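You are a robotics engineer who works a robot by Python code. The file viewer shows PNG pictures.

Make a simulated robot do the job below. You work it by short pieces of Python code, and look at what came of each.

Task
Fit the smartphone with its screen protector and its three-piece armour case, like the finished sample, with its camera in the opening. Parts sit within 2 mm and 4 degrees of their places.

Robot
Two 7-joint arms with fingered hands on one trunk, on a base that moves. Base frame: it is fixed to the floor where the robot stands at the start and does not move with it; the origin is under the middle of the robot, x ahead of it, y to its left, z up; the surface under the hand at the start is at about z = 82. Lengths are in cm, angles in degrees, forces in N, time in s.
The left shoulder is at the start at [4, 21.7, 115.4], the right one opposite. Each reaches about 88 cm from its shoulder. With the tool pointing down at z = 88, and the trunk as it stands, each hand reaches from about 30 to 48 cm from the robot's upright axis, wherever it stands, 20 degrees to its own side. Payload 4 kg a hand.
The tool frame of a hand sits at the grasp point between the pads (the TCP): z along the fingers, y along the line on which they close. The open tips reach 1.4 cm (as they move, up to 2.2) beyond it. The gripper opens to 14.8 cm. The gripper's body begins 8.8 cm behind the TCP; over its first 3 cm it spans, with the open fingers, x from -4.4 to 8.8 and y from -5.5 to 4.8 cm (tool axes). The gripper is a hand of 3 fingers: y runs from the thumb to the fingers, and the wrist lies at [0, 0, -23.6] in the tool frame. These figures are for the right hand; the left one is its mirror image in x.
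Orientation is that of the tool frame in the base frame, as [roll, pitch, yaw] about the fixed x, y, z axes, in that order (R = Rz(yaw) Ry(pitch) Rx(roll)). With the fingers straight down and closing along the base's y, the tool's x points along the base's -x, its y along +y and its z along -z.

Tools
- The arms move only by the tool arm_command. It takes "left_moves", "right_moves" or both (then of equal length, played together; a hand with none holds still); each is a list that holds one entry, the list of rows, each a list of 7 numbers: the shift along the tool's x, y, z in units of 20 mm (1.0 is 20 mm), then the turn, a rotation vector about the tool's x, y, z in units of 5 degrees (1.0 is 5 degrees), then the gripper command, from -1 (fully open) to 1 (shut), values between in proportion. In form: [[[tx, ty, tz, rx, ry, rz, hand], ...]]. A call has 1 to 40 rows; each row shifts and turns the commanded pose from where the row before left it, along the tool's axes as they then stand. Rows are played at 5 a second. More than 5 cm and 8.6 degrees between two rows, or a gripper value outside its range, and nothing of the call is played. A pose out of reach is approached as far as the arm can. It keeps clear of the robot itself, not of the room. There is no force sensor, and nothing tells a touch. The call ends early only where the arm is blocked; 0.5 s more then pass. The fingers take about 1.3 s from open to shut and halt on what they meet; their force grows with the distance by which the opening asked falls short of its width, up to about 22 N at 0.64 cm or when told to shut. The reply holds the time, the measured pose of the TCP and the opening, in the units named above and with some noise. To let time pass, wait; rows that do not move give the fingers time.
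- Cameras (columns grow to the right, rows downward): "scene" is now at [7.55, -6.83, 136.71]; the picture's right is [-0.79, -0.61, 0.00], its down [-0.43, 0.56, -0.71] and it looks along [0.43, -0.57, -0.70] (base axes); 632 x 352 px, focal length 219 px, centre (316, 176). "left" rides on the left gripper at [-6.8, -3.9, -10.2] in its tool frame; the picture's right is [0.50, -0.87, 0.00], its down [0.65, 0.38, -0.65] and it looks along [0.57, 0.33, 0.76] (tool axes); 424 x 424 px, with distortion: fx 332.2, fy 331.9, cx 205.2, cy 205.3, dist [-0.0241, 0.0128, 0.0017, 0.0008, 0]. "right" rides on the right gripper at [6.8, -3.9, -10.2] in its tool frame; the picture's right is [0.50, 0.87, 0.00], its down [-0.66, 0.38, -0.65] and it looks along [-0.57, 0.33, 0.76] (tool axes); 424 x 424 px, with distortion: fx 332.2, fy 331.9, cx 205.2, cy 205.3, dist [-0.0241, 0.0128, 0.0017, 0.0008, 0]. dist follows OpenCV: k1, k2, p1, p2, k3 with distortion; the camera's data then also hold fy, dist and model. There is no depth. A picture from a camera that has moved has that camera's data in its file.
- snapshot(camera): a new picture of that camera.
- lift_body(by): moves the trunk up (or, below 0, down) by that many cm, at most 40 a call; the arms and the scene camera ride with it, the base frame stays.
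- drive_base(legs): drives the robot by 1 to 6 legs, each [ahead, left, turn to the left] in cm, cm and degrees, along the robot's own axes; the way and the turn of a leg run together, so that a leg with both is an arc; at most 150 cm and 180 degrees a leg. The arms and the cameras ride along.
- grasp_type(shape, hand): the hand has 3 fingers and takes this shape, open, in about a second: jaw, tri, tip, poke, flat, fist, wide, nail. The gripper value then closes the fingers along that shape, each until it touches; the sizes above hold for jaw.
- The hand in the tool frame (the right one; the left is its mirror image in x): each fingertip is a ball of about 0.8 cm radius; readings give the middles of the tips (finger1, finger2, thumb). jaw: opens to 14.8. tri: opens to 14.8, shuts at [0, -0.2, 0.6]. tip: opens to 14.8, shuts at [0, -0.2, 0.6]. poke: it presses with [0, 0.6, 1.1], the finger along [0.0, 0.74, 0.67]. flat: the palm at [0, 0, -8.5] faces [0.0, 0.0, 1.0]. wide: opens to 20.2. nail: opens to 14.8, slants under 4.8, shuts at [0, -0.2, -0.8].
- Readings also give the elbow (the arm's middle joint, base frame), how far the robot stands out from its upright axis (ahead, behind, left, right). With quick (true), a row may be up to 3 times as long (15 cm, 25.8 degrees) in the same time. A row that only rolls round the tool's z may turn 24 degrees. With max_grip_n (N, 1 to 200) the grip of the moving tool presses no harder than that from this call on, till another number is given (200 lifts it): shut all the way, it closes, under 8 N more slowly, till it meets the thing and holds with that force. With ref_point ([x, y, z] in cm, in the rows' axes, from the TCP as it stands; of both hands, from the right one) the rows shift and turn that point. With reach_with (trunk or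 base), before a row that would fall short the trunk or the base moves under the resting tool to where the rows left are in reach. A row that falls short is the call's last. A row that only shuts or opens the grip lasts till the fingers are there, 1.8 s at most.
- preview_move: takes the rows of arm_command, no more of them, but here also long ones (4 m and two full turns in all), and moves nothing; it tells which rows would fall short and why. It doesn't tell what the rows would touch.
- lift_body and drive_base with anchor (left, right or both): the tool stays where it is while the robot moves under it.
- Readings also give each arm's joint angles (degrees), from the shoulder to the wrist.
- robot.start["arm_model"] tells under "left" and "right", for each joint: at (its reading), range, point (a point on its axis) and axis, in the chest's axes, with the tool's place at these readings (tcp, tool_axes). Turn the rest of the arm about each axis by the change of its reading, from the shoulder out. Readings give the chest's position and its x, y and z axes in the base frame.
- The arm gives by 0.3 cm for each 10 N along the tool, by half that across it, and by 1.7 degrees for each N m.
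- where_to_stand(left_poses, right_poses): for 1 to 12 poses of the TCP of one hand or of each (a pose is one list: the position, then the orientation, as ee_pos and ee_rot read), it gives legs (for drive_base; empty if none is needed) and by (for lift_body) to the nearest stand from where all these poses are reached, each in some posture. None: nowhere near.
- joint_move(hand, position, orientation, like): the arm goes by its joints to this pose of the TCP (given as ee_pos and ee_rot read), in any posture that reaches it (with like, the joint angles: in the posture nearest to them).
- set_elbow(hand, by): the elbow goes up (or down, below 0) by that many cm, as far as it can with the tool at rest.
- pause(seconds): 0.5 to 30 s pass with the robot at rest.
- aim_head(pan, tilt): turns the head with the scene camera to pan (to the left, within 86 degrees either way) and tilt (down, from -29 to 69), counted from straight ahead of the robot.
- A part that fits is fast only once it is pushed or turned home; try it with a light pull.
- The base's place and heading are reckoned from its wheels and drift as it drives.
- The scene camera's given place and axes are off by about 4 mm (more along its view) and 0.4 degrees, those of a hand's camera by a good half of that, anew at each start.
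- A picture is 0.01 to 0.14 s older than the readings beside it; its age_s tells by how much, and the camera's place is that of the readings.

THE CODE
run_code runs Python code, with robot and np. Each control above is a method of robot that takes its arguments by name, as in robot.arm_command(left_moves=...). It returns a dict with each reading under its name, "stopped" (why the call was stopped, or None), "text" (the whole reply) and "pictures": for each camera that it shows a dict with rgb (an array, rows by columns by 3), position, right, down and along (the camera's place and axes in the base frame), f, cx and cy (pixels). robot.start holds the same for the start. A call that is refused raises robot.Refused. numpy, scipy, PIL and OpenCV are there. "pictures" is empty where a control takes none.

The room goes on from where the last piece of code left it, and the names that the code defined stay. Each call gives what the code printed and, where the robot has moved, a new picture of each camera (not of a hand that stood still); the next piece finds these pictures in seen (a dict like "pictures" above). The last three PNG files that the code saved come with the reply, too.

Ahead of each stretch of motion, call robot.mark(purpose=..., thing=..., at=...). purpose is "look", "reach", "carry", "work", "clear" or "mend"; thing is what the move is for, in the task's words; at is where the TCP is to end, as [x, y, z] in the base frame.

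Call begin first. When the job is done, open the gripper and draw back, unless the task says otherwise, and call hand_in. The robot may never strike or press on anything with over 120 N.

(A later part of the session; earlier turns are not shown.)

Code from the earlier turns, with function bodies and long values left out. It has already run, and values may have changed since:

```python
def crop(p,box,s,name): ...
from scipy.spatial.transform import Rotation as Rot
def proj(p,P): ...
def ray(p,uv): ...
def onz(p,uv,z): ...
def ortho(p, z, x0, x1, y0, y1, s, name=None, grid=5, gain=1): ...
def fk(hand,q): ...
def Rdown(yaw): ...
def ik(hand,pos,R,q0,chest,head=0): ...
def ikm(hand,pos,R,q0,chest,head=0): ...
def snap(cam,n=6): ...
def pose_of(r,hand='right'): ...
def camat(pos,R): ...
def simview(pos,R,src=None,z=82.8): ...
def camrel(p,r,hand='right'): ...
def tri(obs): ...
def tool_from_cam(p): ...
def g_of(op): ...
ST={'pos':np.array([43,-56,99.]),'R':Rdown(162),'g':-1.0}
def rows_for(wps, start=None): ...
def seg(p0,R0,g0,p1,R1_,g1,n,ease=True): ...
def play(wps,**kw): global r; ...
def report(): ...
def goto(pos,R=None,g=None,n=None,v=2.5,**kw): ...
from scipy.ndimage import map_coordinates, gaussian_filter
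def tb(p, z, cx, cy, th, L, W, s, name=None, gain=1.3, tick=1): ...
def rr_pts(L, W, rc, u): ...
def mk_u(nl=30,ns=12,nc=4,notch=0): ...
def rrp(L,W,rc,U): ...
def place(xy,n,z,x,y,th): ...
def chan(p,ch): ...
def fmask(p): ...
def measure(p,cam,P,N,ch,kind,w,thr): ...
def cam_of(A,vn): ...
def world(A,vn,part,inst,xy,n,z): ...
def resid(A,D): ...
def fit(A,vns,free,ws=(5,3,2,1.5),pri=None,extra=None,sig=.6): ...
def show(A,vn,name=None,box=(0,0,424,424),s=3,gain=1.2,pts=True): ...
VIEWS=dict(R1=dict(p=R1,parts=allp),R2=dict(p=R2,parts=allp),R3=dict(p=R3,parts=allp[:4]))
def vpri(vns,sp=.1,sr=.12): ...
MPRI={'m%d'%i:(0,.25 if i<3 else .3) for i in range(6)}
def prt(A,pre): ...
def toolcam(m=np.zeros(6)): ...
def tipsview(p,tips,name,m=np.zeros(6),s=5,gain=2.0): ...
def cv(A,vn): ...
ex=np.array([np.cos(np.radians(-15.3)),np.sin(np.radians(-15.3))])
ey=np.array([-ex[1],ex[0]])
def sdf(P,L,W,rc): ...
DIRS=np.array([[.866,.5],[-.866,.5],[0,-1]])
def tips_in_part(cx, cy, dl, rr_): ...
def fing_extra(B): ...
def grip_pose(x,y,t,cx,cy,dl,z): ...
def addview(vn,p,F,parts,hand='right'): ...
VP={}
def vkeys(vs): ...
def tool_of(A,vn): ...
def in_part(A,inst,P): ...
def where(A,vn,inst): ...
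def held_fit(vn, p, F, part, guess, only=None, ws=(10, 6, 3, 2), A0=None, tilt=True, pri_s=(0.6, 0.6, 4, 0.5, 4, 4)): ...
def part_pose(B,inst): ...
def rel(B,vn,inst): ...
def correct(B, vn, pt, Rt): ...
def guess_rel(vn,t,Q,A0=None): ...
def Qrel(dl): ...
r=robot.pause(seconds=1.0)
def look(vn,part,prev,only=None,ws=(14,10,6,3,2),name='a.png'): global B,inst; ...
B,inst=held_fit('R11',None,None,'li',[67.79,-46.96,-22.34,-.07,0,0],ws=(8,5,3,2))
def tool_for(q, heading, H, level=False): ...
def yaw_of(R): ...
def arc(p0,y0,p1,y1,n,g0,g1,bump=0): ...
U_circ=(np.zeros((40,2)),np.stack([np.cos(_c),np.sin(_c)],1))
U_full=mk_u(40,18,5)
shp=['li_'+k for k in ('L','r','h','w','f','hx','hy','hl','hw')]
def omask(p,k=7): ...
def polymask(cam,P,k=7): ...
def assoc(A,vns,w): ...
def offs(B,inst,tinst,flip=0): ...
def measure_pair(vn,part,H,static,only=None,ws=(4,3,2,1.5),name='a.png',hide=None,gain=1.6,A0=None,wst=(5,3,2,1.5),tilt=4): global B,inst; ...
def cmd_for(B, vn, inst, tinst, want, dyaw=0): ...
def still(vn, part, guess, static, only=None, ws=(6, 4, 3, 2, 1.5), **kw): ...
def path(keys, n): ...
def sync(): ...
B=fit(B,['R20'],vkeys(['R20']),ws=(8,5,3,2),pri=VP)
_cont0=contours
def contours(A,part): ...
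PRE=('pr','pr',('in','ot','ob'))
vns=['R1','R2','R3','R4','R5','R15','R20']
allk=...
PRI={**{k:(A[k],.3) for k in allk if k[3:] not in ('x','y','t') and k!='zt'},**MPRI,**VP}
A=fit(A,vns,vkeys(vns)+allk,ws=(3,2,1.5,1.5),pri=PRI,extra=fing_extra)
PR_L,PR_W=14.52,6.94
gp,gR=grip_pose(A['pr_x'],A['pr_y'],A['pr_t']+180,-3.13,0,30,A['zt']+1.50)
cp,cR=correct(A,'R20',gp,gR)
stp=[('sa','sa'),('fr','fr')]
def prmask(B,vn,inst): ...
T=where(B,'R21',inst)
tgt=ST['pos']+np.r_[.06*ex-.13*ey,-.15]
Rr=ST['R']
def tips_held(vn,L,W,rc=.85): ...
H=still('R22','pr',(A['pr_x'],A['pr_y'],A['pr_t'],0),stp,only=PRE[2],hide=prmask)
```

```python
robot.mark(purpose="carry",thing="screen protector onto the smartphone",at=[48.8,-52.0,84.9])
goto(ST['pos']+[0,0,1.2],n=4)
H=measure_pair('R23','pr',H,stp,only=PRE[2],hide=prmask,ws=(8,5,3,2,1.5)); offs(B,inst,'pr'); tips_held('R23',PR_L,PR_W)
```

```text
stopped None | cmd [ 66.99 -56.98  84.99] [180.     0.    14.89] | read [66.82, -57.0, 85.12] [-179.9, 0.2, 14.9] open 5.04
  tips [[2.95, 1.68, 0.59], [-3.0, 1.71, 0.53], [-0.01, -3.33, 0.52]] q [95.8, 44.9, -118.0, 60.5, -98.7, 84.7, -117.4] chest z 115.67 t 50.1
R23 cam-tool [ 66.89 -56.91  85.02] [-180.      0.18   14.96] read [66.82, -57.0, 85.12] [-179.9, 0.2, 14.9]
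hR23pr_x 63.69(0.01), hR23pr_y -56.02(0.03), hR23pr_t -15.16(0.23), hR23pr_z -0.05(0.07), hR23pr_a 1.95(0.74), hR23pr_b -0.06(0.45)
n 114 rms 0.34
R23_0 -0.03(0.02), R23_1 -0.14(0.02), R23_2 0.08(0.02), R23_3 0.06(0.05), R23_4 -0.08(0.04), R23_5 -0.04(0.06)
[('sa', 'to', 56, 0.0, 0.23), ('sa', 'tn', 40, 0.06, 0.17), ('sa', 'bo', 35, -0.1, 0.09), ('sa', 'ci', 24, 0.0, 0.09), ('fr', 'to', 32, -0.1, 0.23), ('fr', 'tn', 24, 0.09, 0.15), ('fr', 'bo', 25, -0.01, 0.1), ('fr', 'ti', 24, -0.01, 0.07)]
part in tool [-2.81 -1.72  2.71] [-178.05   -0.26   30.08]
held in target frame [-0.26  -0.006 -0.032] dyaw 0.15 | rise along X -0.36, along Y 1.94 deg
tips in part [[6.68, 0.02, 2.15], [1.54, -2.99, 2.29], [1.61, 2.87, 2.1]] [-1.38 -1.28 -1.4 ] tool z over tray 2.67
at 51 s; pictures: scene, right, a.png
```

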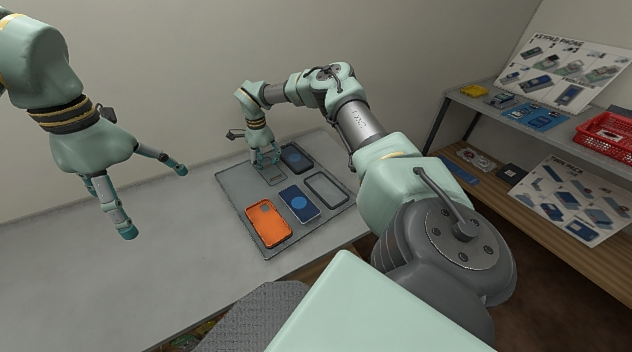

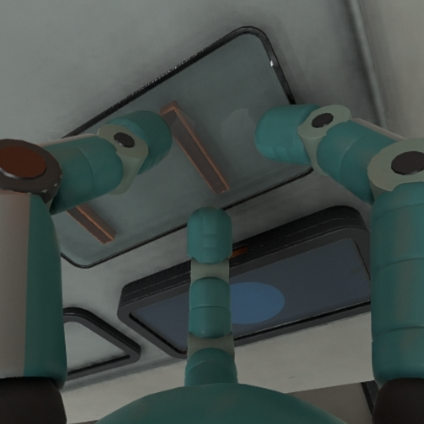

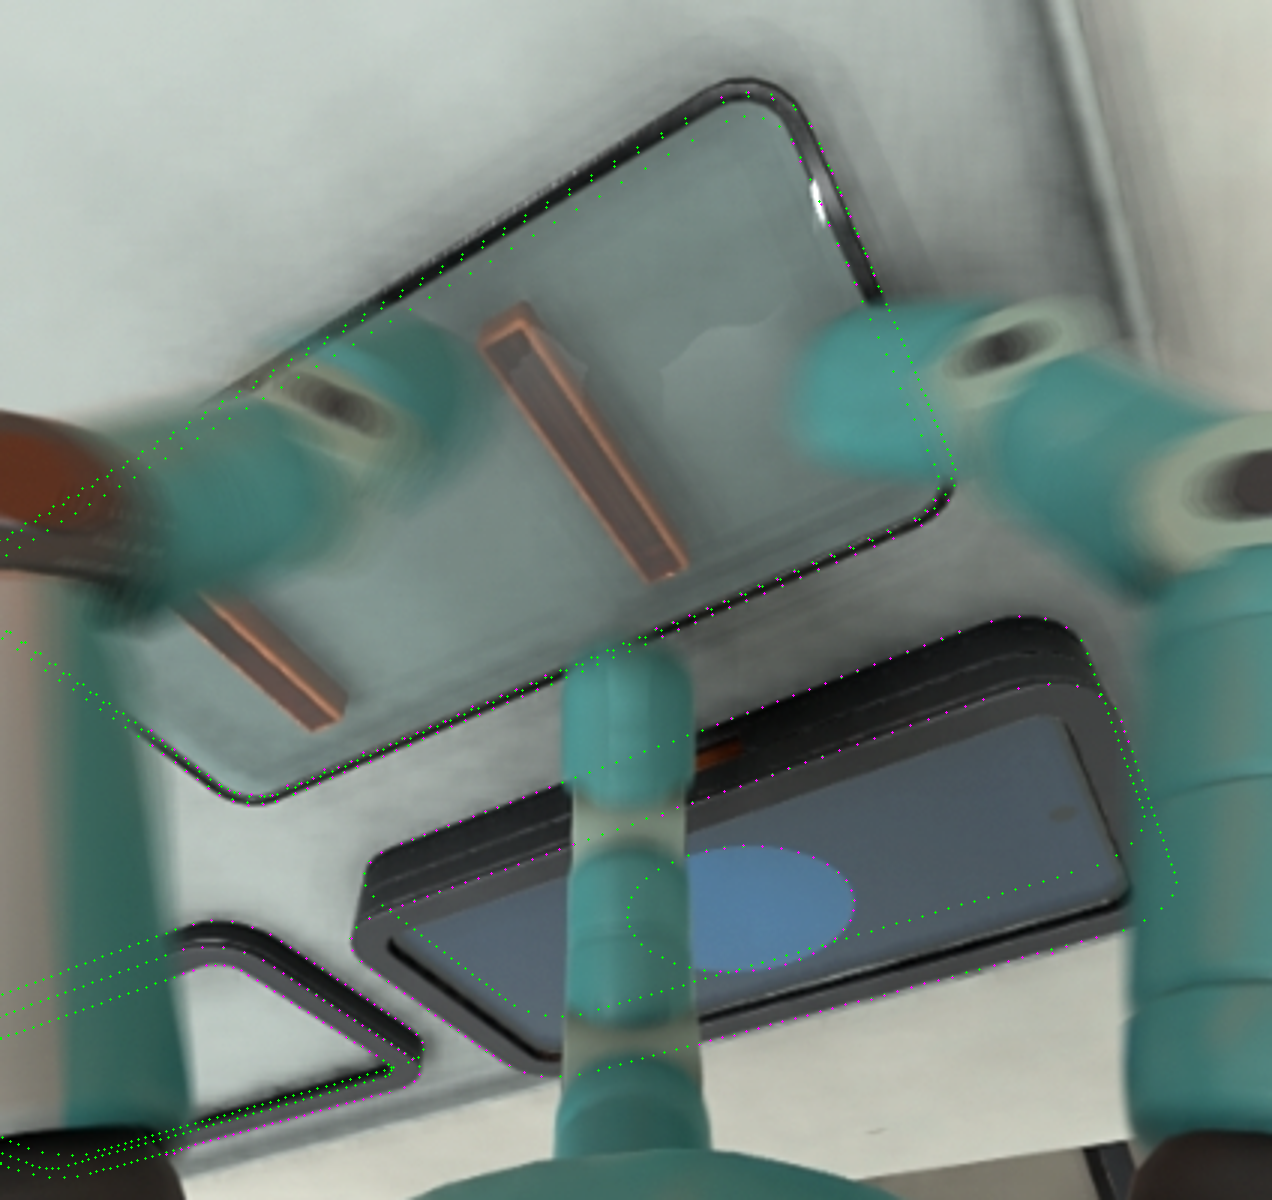

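```python
tc=toolcam(np.array([A['m%d'%i] for i in range(6)]))
def profile(p,tips,which=(0,1,2)):
    a=gaussian_filter(p['rgb'].astype(float),(.7,.7,0)); teal=(a[...,1]-a[...,0])/(a[...,1]+5)
    for fi in which:
        t=np.array(tips[fi],float); u=-np.r_[DIRS[fi],0]; lat=np.cross([0,0,1.],u); uv0=proj(tc,t+[0,0,-.1]-.2*u)
        out=[]
        ang=np.radians(np.arange(0,360,4)); pts=[]
        for th in ang:
            s=np.arange(0,70,.25); q=uv0+s[:,None]*[np.cos(th),np.sin(th)]
            v=map_coordinates(teal,[q[:,1]-.5,q[:,0]-.5],order=1,mode='nearest'); k=np.argmax(v<.27)
            pts.append(q[k])
        pts=np.array(pts); d=ray(tc,pts); res=[]
        for i in range(len(pts)):
            n=np.cross(d[(i+2)%len(d)],d[i-2]); n/=np.linalg.norm(n)
            h=n@(tc['position']-t)
            if n@(tc['position']-(t+[0,0,-.1]-.2*u))<0: n=-n; h=-h
            if n[2]>-.05 and n@u>-.5 and h>0: res.append((round(np.degrees(np.arctan2(n@lat,n@u))),round(np.degrees(np.arcsin(n[2]))),round(h,2)))
        print('finger',fi,res[::2])
for vn in ('R21','R12'):
    print(vn); profile(VIEWS[vn]['p'],VIEWS[vn]['F']['right_fingertips'])
p=snap('right',6); Rn=p; print(r['right_fingertips'])
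im=np.clip(VIEWS['R22']['p']['rgb']*2.0,0,255).astype(np.uint8)
crop(im,(290,70,400,160),10,'a.png'); crop(im,(160,215,260,310),10,'b.png'); crop(np.clip(p['rgb']*1.8,0,255).astype(np.uint8),(0,0,424,424),3,'c.png')
```

```text
R21
finger 0 [(-12, -2, np.float64(0.69)), (-3, 4, np.float64(0.69)), (3, 8, np.float64(0.69)), (13, 13, np.float64(0.69)), (24, 18, np.float64(0.7)), (30, 21, np.float64(0.71)), (32, 22, np.float64(0.71)), (39, 24, np.float64(0.73)), (46, 26, np.float64(0.76)), (52, 27, np.float64(0.78)), (59, 28, np.float64(0.82)), (64, 28, np.float64(0.85)), (74, 28, np.float64(0.9)), (87, 27, np.float64(0.98)), (95, 26, np.float64(1.02)), (105, 24, np.float64(1.07)), (113, 21, np.float64(1.11)), (119, 19, np.float64(1.15))]
finger 1 [(80, 6, np.float64(0.97)), (82, 4, np.float64(0.93)), (81, 5, np.float64(0.87)), (-84, 4, np.float64(0.91)), (-81, 7, np.float64(0.88)), (-87, -1, np.float64(1.0)), (-86, 0, np.float64(0.99)), (-87, -1, np.float64(1.0)), (-88, -2, np.float64(1.01)), (-85, 2, np.float64(0.98)), (-78, 11, np.float64(0.95)), (-72, 17, np.float64(0.92)), (-64, 24, np.float64(0.88)), (-55, 31, np.float64(0.84)), (-50, 35, np.float64(0.83)), (-45, 38, np.float64(0.81)), (-39, 41, np.float64(0.8)), (-35, 42, np.float64(0.8)), (-21, 46, np.float64(0.8)), (1, 48, np.float64(0.8)), (16, 46, np.float64(0.8)), (24, 45, np.float64(0.8)), (31, 43, np.float64(0.8)), (40, 39, np.float64(0.82)), (46, 36, np.float64(0.83)), (54, 31, np.float64(0.85)), (63, 24, np.float64(0.89)), (69, 18, np.float64(0.91)), (74, 12, np.float64(0.94)), (76, 10, np.float64(0.96)), (74, 13, np.float64(0.94))]
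finger 2 [(-21, 15, np.float64(0.77)), (-12, 11, np.float64(0.76)), (-4, 6, np.float64(0.75)), (2, 3, np.float64(0.75)), (-112, 22, np.float64(0.99)), (-102, 25, np.float64(0.97)), (-96, 26, np.float64(0.95)), (-89, 27, np.float64(0.93)), (-83, 27, np.float64(0.91)), (-71, 27, np.float64(0.88)), (-55, 26, np.float64(0.82)), (-51, 25, np.float64(0.82)), (-52, 25, np.float64(0.82)), (-39, 22, np.float64(0.79)), (-27, 18, np.float64(0.78))]
R12
finger 0 [(-18, -2, np.float64(0.4)), (-16, -1, np.float64(0.42)), (-3, 6, np.float64(0.74)), (12, 14, np.float64(0.72)), (22, 19, np.float64(0.7)), (29, 22, np.float64(0.7)), (27, 21, np.float64(0.7)), (28, 22, np.float64(0.7)), (36, 24, np.float64(0.73)), (43, 26, np.float64(0.77)), (57, 28, np.float64(0.82)), (61, 29, np.float64(0.85)), (63, 29, np.float64(0.84)), (80, 28, np.float64(0.94)), (91, 27, np.float64(0.99)), (101, 25, np.float64(1.02)), (111, 22, np.float64(1.06)), (118, 19, np.float64(1.09))]
finger 1 [(87, -3, np.float64(1.05)), (86, -2, np.float64(1.04)), (-85, 4, np.float64(0.71)), (-87, 1, np.float64(0.77)), (-88, -1, np.float64(0.78)), (-84, 4, np.float64(0.74)), (-87, 1, np.float64(0.76)), (-84, 4, np.float64(0.73)), (-81, 8, np.float64(0.72)), (-76, 14, np.float64(0.68)), (-56, 32, np.float64(0.55)), (-41, 41, np.float64(0.47)), (-34, 44, np.float64(0.42)), (-17, 49, np.float64(0.35)), (13, 49, np.float64(0.23)), (7, 50, np.float64(0.27)), (-28, 47, np.float64(0.31)), (-16, 49, np.float64(0.3)), (-4, 50, np.float64(0.31)), (-6, 50, np.float64(0.31)), (-6, 50, np.float64(0.31)), (-39, 43, np.float64(0.2)), (-33, 46, np.float64(0.2)), (14, 48, np.float64(0.54)), (36, 42, np.float64(0.7)), (50, 35, np.float64(0.81)), (63, 24, np.float64(0.93)), (72, 15, np.float64(1.01)), (82, 3, np.float64(1.08))]
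code49:15: RuntimeWarning: invalid value encountered in divide
  n=np.cross(d[(i+2)%len(d)],d[i-2]); n/=np.linalg.norm(n)
finger 2 []
[[2.95, 1.68, 0.59], [-3.0, 1.71, 0.53], [-0.01, -3.33, 0.52]]
at 52 s; pictures: a.png, b.png, c.png
```

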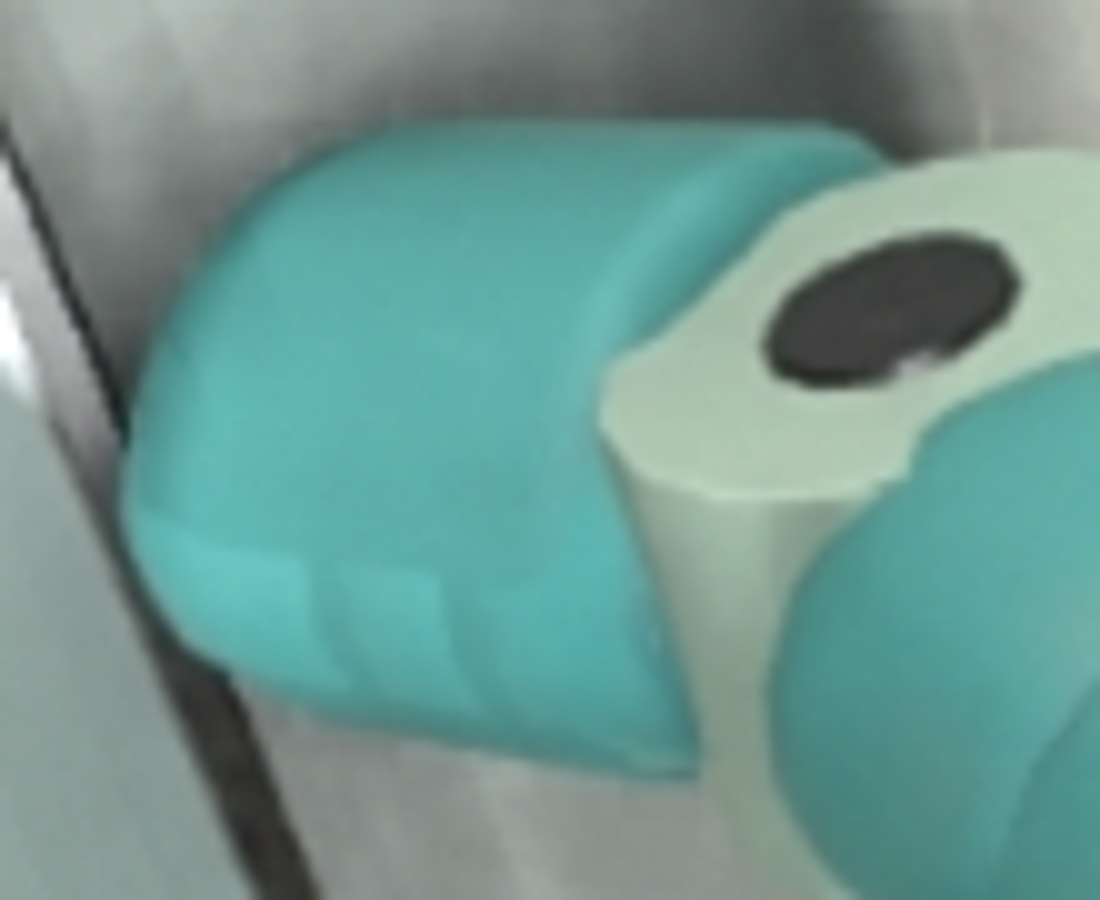

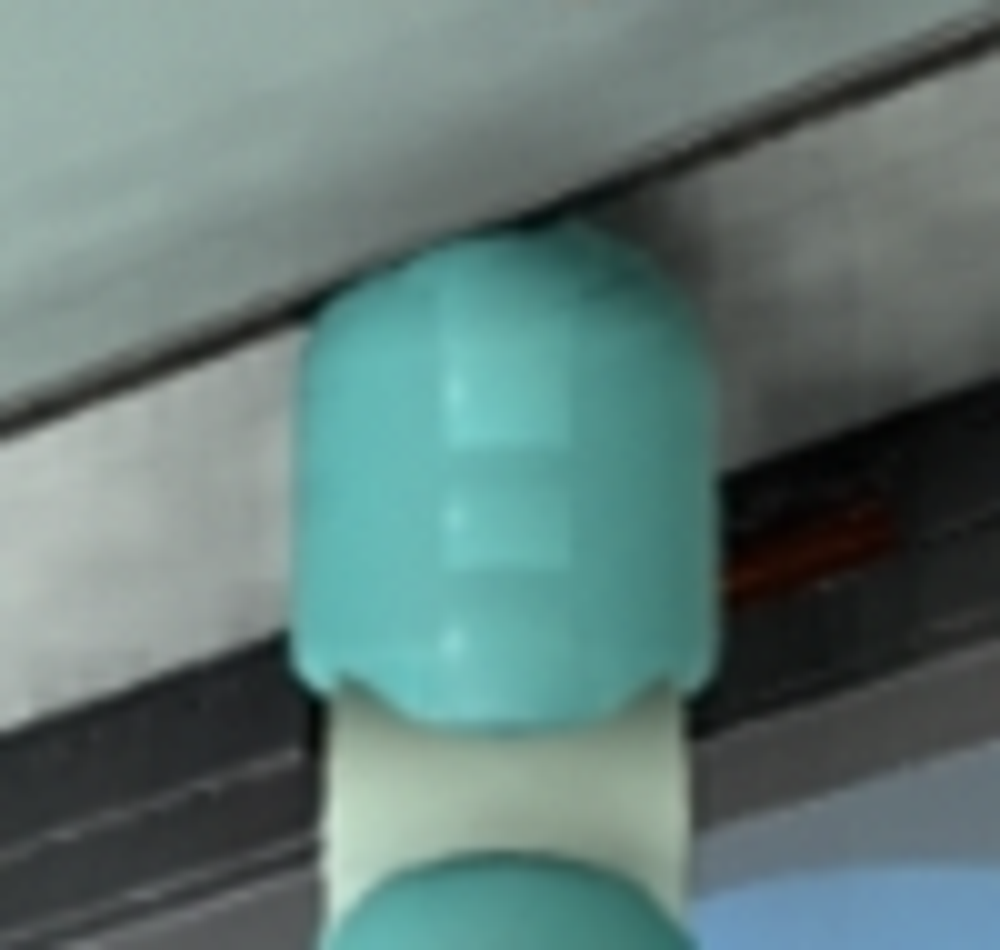

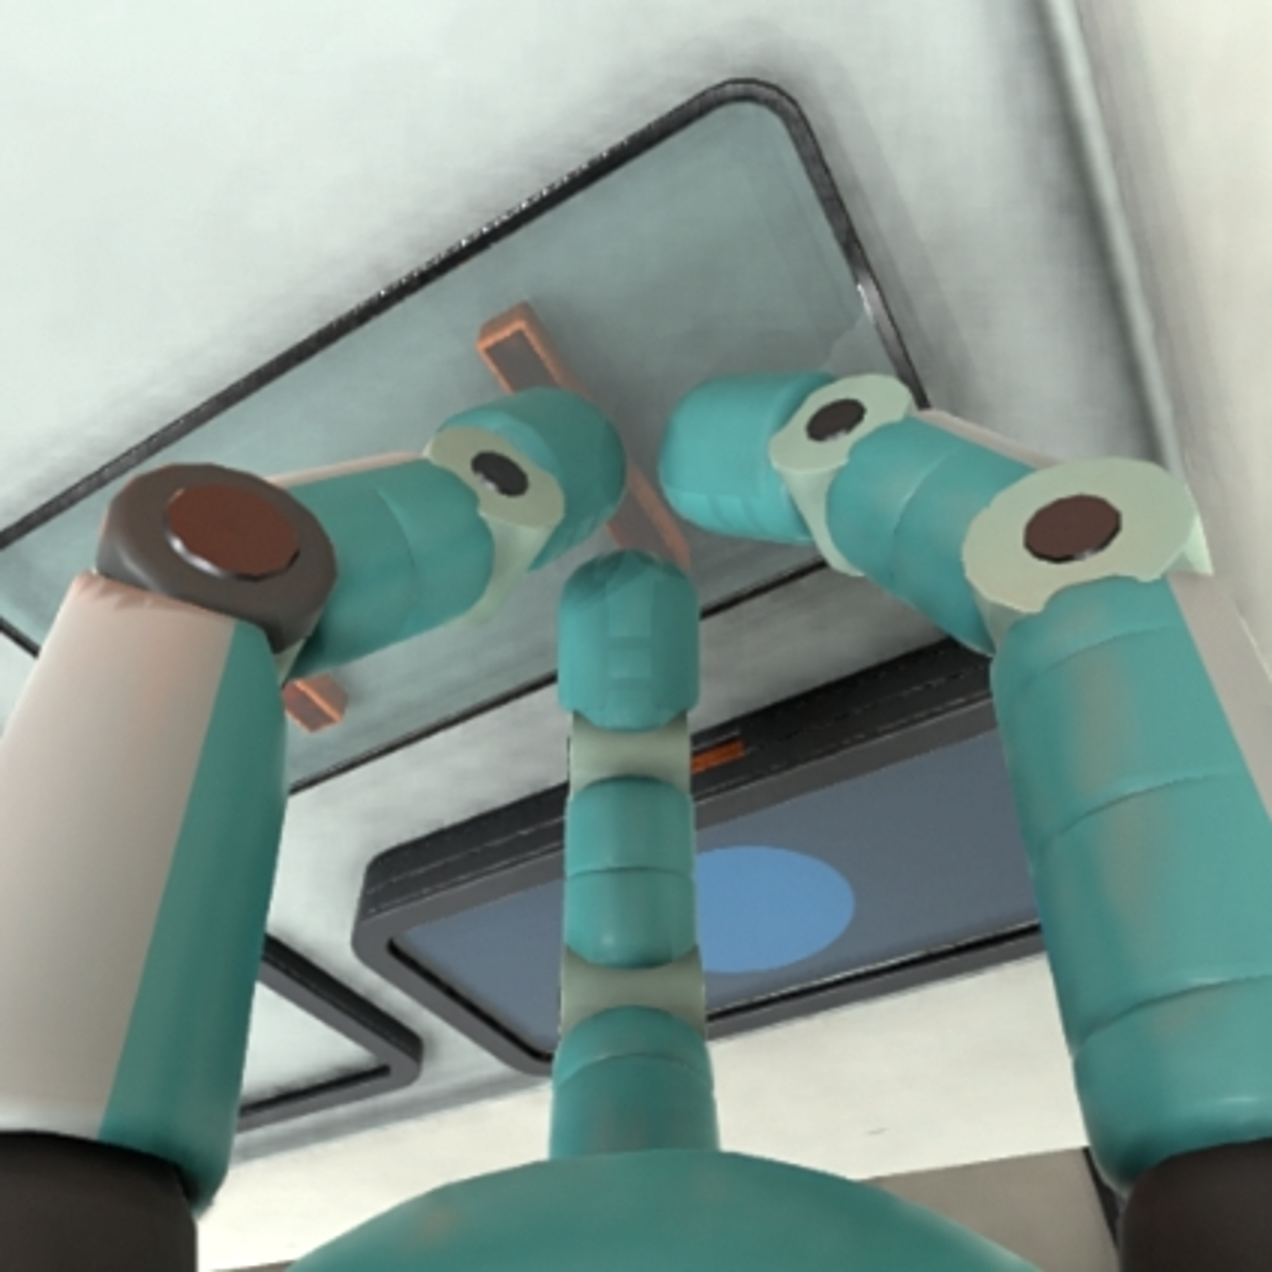

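```python
addview('R24',Rn,F:=r,[])
H=still('R24','pr',(63.8,-56.2,-15.4,0),stp,only=PRE[2],hide=prmask,ws=(8,6,4,3,2,1.5),tilt=.2); offs(B,inst,'pr')
gp,gR=grip_pose(B[inst+'_x'],B[inst+'_y'],B[inst+'_t']+180,-3.13,0,30,A['zt']+1.45)
cp,cR=correct(B,'R24',gp,gR); print(cp,yaw_of(cR),ST['pos'])
```

```text
R24 cam-tool [ 66.89 -56.9   85.01] [-179.99    0.18   14.96] read [66.82, -57.0, 85.12] [-179.9, 0.2, 14.9]
hR24pr_x 63.72(0.01), hR24pr_y -55.93(0.01), hR24pr_t -14.73(0.06), hR24pr_z -0.03(0.02), hR24pr_a -0.03(0.13), hR24pr_b 0.03(0.15)
n 158 rms 0.32
R24_0 -0.04(0.03), R24_1 -0.15(0.02), R24_2 0.07(0.03), R24_3 0.04(0.06), R24_4 -0.07(0.05), R24_5 -0.03(0.06)
[('sa', 'to', 47, 0.02, 0.13), ('sa', 'tn', 30, 0.02, 0.08), ('sa', 'bo', 32, -0.06, 0.11), ('sa', 'ci', 24, 0.05, 0.09), ('fr', 'to', 22, -0.06, 0.07), ('fr', 'tn', 18, 0.15, 0.07), ('fr', 'bo', 20, -0.0, 0.07), ('fr', 'ti', 14, -0.02, 0.04)]
part in tool [-2.75 -1.79  2.68] [-179.99    0.18   29.66]
held in target frame [-0.258  0.072 -0.026] dyaw 0.58 | rise along X 0.07, along Y -0.01 deg
[ 66.89323164 -56.76321839  83.78923288] 15.2249083821042 [ 66.99304541 -56.983339    84.99063693]
at 52 s; pictures: a.png
```

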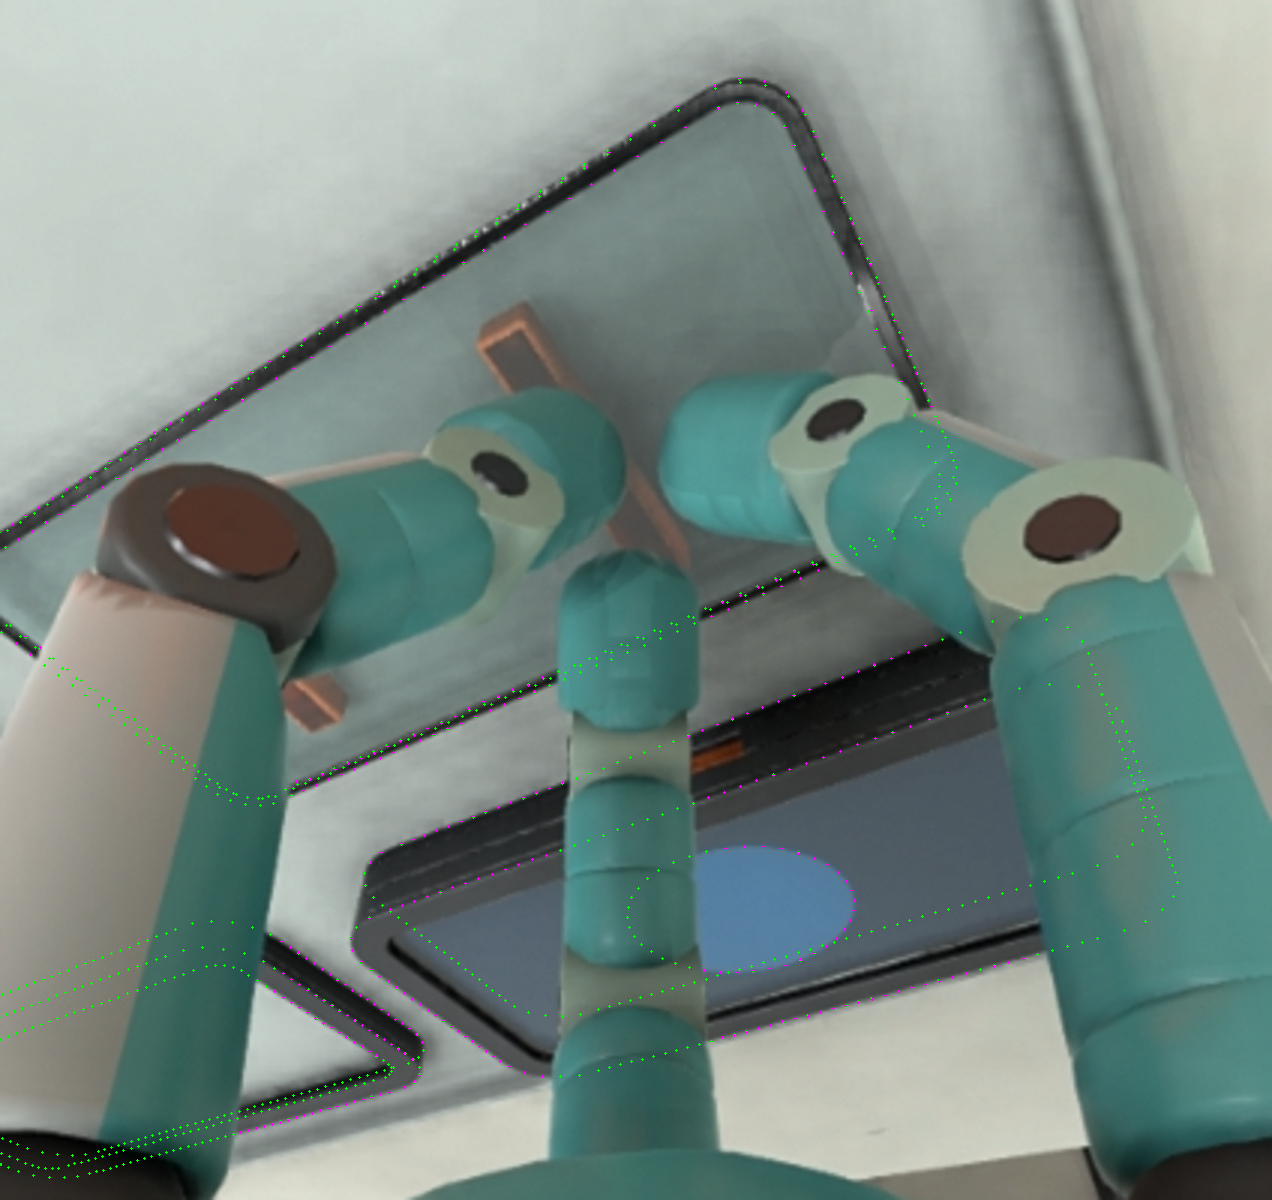

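```python
robot.mark(purpose="mend",thing="screen protector",at=[float(cp[0]),float(cp[1]),83.8])
g=g_of(9.1); p0=ST['pos'].copy(); top=np.r_[cp[:2],p0[2]]; low=cp+[0,0,-.35]
play([(p0,ST['R'],g),(top,cR,g),(top,cR,g)]+seg(top,cR,g,low,cR,g,5)); sync()
prg=(B[inst+'_x'],B[inst+'_y'],B[inst+'_t'],0)
H=still('R25','pr',prg,stp,only=PRE[2],hide=prmask,tilt=.3); offs(B,inst,'pr'); tips_held('R25',PR_L,PR_W)
print('true - cmd',(tool_of(B,'R25')[0]-ST['pos']).round(2))
```

```text
stopped None | cmd [ 66.89 -56.76  83.44] [180.     0.    15.22] | read [66.87, -56.83, 83.88] [179.9, 0.0, 15.3] open 9.02
  tips [[4.6, 2.7, 0.57], [-4.63, 2.69, 0.59], [0.03, -5.28, 0.57]] q [94.3, 44.7, -117.6, 60.6, -98.7, 83.1, -116.7] chest z 115.69 t 54.4
R25 cam-tool [ 66.82 -56.6   83.86] [1.7992e+02 1.0000e-02 1.5300e+01] read [66.87, -56.83, 83.88] [179.9, 0.0, 15.3]
hR25pr_x 63.79(0.00), hR25pr_y -56.05(0.01), hR25pr_t -14.85(0.07), hR25pr_z -0.08(0.01), hR25pr_a -0.23(0.13), hR25pr_b 0.05(0.12)
n 212 rms 0.35
R25_0 -0.02(0.02), R25_1 -0.11(0.02), R25_2 0.06(0.02), R25_3 0.07(0.05), R25_4 -0.00(0.04), R25_5 -0.01(0.06)
[('sa', 'to', 68, 0.02, 0.14), ('sa', 'tn', 37, 0.04, 0.17), ('sa', 'bo', 36, -0.09, 0.1), ('sa', 'ci', 26, -0.04, 0.12), ('fr', 'to', 28, -0.0, 0.05), ('fr', 'tn', 26, 0.09, 0.2), ('fr', 'bo', 30, 0.01, 0.12), ('fr', 'ti', 25, 0.01, 0.06)]
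part in tool [-2.77 -1.45  1.52] [ 1.7984e+02 -3.0000e-02  3.0150e+01]
held in target frame [-0.232  0.067 -0.03 ] dyaw 0.45 | rise along X -0.01, along Y -0.16 deg
tips in part [[8.46, 0.11, 0.96], [0.47, -4.52, 0.92], [0.5, 4.72, 0.96]] [0.4  0.25 0.45] tool z over tray 1.49
true - cmd [-0.09  0.06  0.47]
at 54 s; pictures: scene, right, a.png
```

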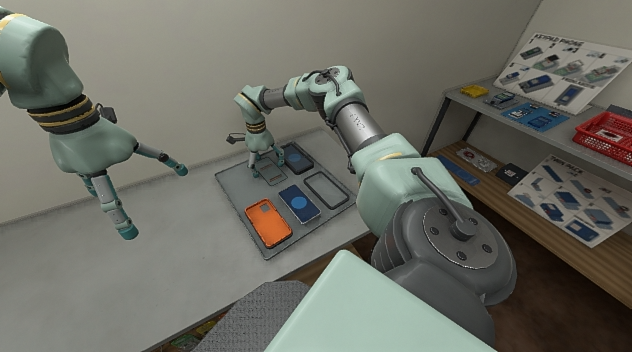

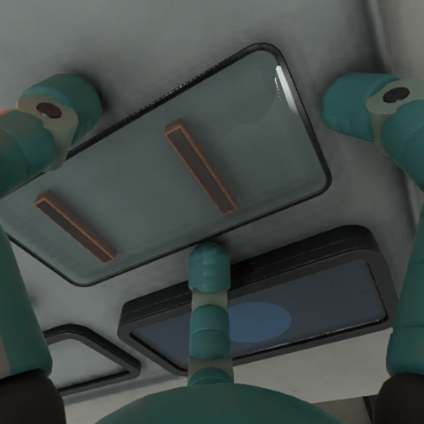

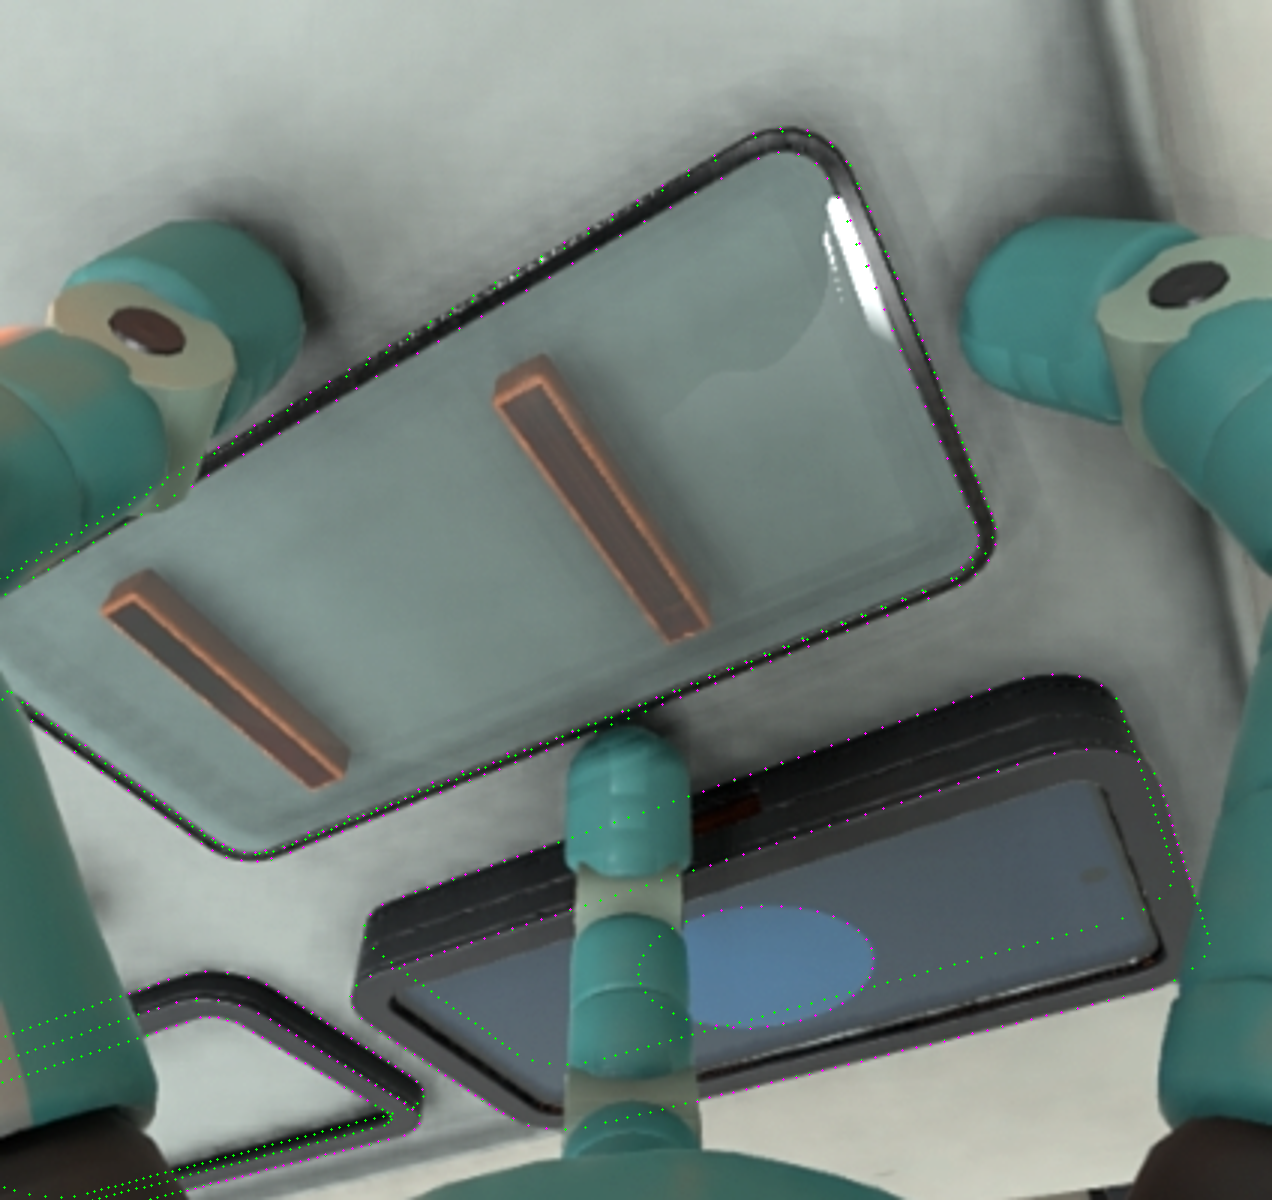

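```python
def tilted(x,y,t,Xs,z,tilt,rp=4.8):
    e1=np.array([np.cos(np.radians(t)),np.sin(np.radians(t)),0]); e2=np.array([-e1[1],e1[0],0])
    R=Rot.from_rotvec(-np.radians(tilt)*e2).as_matrix()@Rdown(t+30)
    m=np.r_[-.5*rp*DIRS[0],.67]
    return np.array([x,y,z])+Xs*e1-R@m,R,m
px,py,pt_=B[inst+'_x'],B[inst+'_y'],B[inst+'_t']
gp,gR,m=tilted(px,py,pt_,.3,A['zt']+.8,14)
p,R=tool_of(B,'R25'); bias=np.r_[(ST['pos']-p)[:2]*.6,-.07]
cR=Rot.from_rotvec([0,0,np.radians(yaw_of(ST['R'])-yaw_of(R))]).as_matrix()@gR; cp=gp+bias
print(cp,Rot.from_matrix(cR).as_euler('xyz',degrees=True))
# turn about the line through the two side tips, 4 mm above the tray
p0=ST['pos']+[0,0,.8]; R0=ST['R']; m0=p0+R0@m; m1=cp+cR@m+[0,0,.35]; g=ST['g']
W=[(ST['pos']+[0,0,.4],R0,g),(p0,R0,g)]+[(q-Rr@m,Rr,g) for q,Rr,_ in seg(m0,R0,g,m1,cR,g,5)]
low=cp+[0,0,-.15]; W+=seg(W[-1][0],cR,g,low,cR,g,3)
print(robot.preview_move(right_moves=[rows_for(W)])['text'])
robot.mark(purpose="mend",thing="screen protector",at=[float(v) for v in cp])
play(W)
H=still('R26','pr',(px,py,pt_,0),stp,only=PRE[2],hide=prmask,tilt=.3); offs(B,inst,'pr'); tips_held('R26',PR_L,PR_W)
print('true - cmd',(tool_of(B,'R26')[0]-ST['pos']).round(2))
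```

```text
[ 66.18845396 -56.70203248  84.38082515] [172.89393956 -12.09366827  15.8309458 ]
every row is in reach
right fingertips at the last pose, as now bent (base frame): [[71.3, -58.1, 85.0], [62.7, -60.6, 83.1], [65.0, -51.6, 83.1]]
stopped None | cmd [ 66.19 -56.7   84.23] [172.89 -12.09  15.83] | read [66.02, -56.66, 84.62] [172.8, -11.9, 15.9] open 9.04
  tips [[4.71, 2.67, 0.57], [-4.63, 2.69, 0.59], [0.03, -5.28, 0.57]] q [97.4, 54.2, -118.7, 82.8, -112.2, 68.2, -92.8] chest z 115.99 t 56.6
R26 cam-tool [ 66.01 -56.66  84.61] [172.72 -11.88  15.95] read [66.02, -56.66, 84.62] [172.8, -11.9, 15.9]
hR26pr_x 63.72(0.01), hR26pr_y -56.01(0.01), hR26pr_t -14.82(0.08), hR26pr_z 0.01(0.01), hR26pr_a -0.11(0.13), hR26pr_b -0.11(0.15)
n 202 rms 0.4
R26_0 0.01(0.02), R26_1 -0.01(0.02), R26_2 -0.02(0.02), R26_3 0.05(0.05), R26_4 -0.01(0.05), R26_5 0.05(0.06)
[('sa', 'to', 73, 0.02, 0.19), ('sa', 'tn', 36, 0.07, 0.13), ('sa', 'bo', 36, -0.07, 0.11), ('sa', 'ci', 30, 0.01, 0.13), ('fr', 'tn', 22, 0.11, 0.14), ('fr', 'bo', 24, -0.02, 0.09), ('fr', 'ti', 23, 0.02, 0.08)]
part in tool [-2.43 -1.46  1.55] [-179.85  -13.76   29.96]
held in target frame [-0.253  0.082 -0.018] dyaw 0.56 | rise along X 0.14, along Y -0.06 deg
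tips in part [[7.78, -0.0, 2.92], [-0.07, -4.69, 0.99], [-0.02, 4.54, 1.0]] [-0.28  0.42  0.27] tool z over tray 2.17
true - cmd [-0.16  0.04  0.36]
at 57 s; pictures: scene, right, a.png
```

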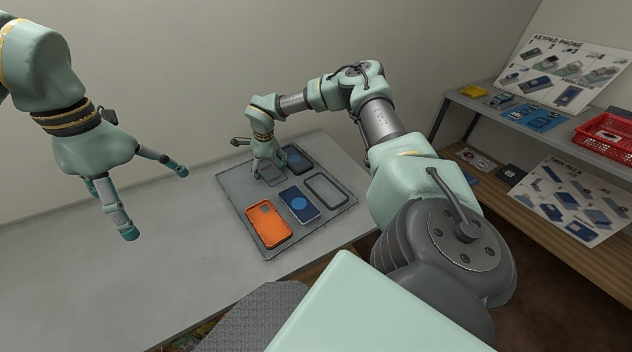

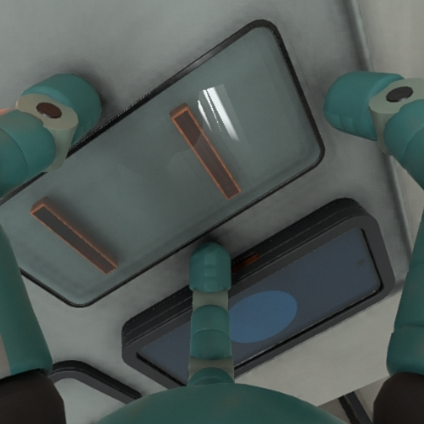

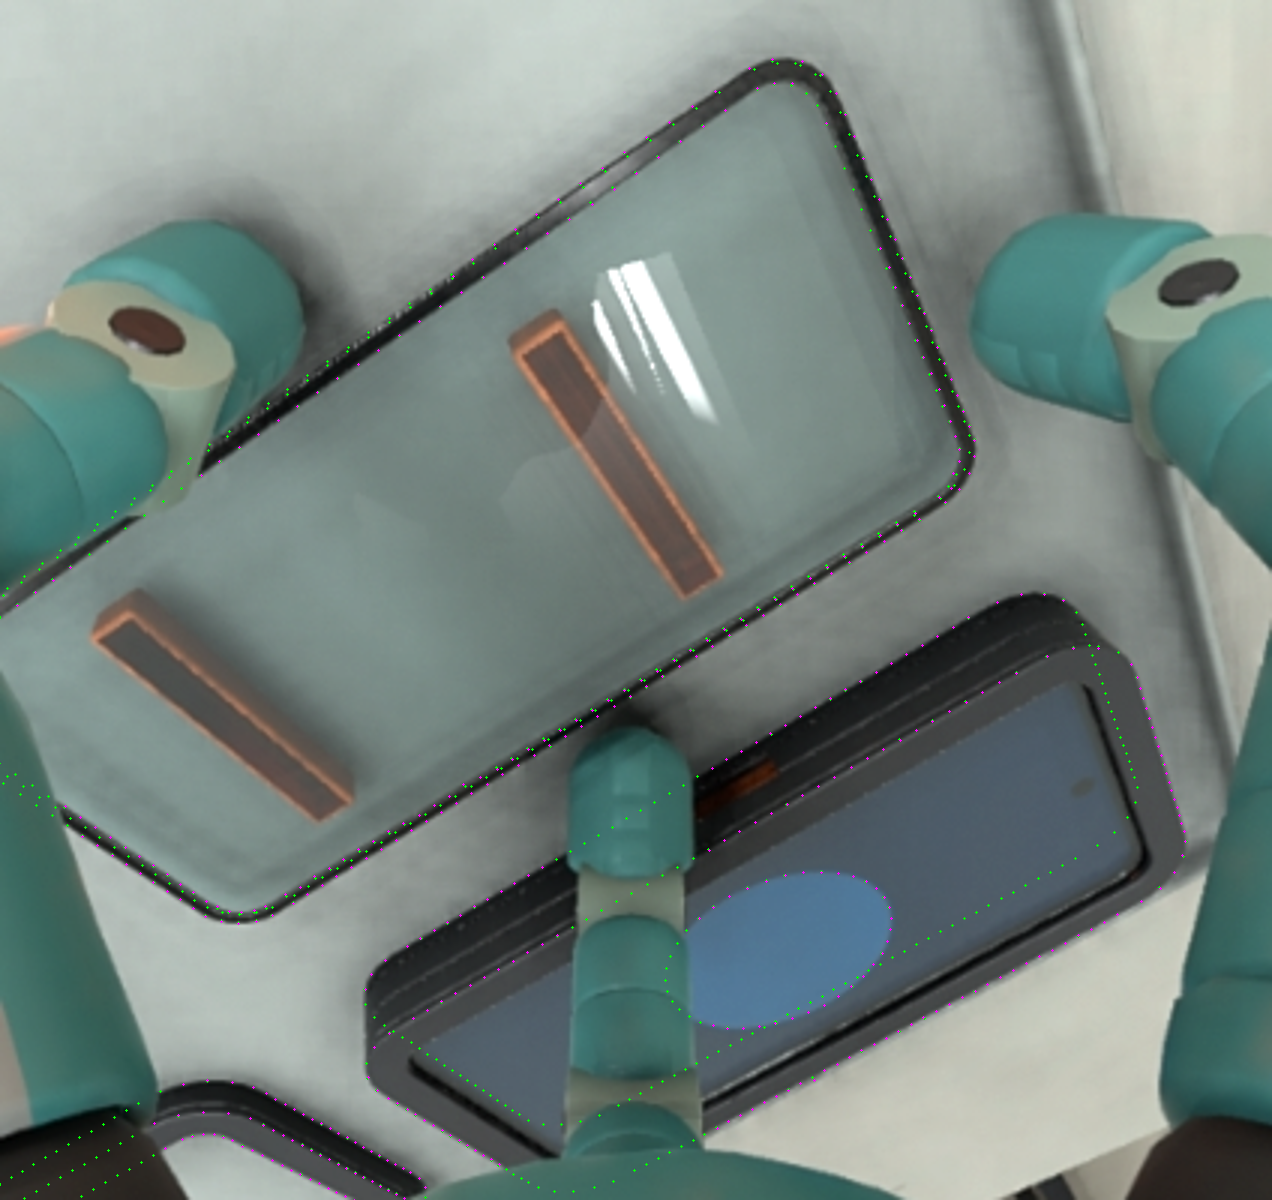

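```python
tgt=ST['pos']+np.r_[.05*ex+.06*ey,.05]; Rr=ST['R']
play([(tgt,Rr,ST['g']),(tgt,Rr,1.0),(tgt,Rr,1.0),(tgt,Rr,1.0),(tgt,Rr,1.0)],max_grip_n=8)
H=still('R27','pr',(px,py,pt_,0),stp,only=PRE[2],hide=prmask,tilt=2); offs(B,inst,'pr'); tips_held('R27',PR_L,PR_W)
```

```text
stopped None | cmd [ 66.25 -56.66  84.28] [172.89 -12.09  15.83] | read [66.21, -56.63, 84.54] [172.9, -12.0, 15.8] open 7.48
  tips [[3.33, 1.91, 0.6], [-4.25, 2.53, 0.57], [-0.02, -4.65, 0.54]] q [97.3, 54.2, -118.5, 82.8, -112.2, 68.0, -92.6] chest z 115.99 t 58.1
R27 cam-tool [ 66.09 -56.55  84.57] [172.84 -11.95  15.84] read [66.21, -56.63, 84.54] [172.9, -12.0, 15.8]
hR27pr_x 63.87(0.01), hR27pr_y -56.19(0.01), hR27pr_t -15.61(0.13), hR27pr_z 0.04(0.02), hR27pr_a -0.07(0.20), hR27pr_b -0.09(0.23)
n 166 rms 0.43
R27_0 -0.01(0.02), R27_1 -0.07(0.02), R27_2 -0.06(0.02), R27_3 0.04(0.05), R27_4 -0.02(0.05), R27_5 0.04(0.06)
[('sa', 'to', 58, 0.04, 0.15), ('sa', 'tn', 36, 0.07, 0.12), ('sa', 'bo', 37, -0.06, 0.11), ('sa', 'ci', 29, 0.01, 0.12), ('fr', 'tn', 21, 0.07, 0.21), ('fr', 'bo', 24, 0.01, 0.09), ('fr', 'ti', 22, 0.07, 0.12)]
part in tool [-2.48 -1.2   1.48] [179.87 -13.81  30.69]
held in target frame [-0.129 -0.092 -0.018] dyaw -0.24 | rise along X 0.12, along Y -0.04 deg
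tips in part [[6.18, 0.28, 2.43], [0.15, -4.12, 0.97], [0.12, 4.22, 1.01]] [-1.88 -0.15 -0.05] tool z over tray 2.08
at 58 s; pictures: scene, right, a.png
```

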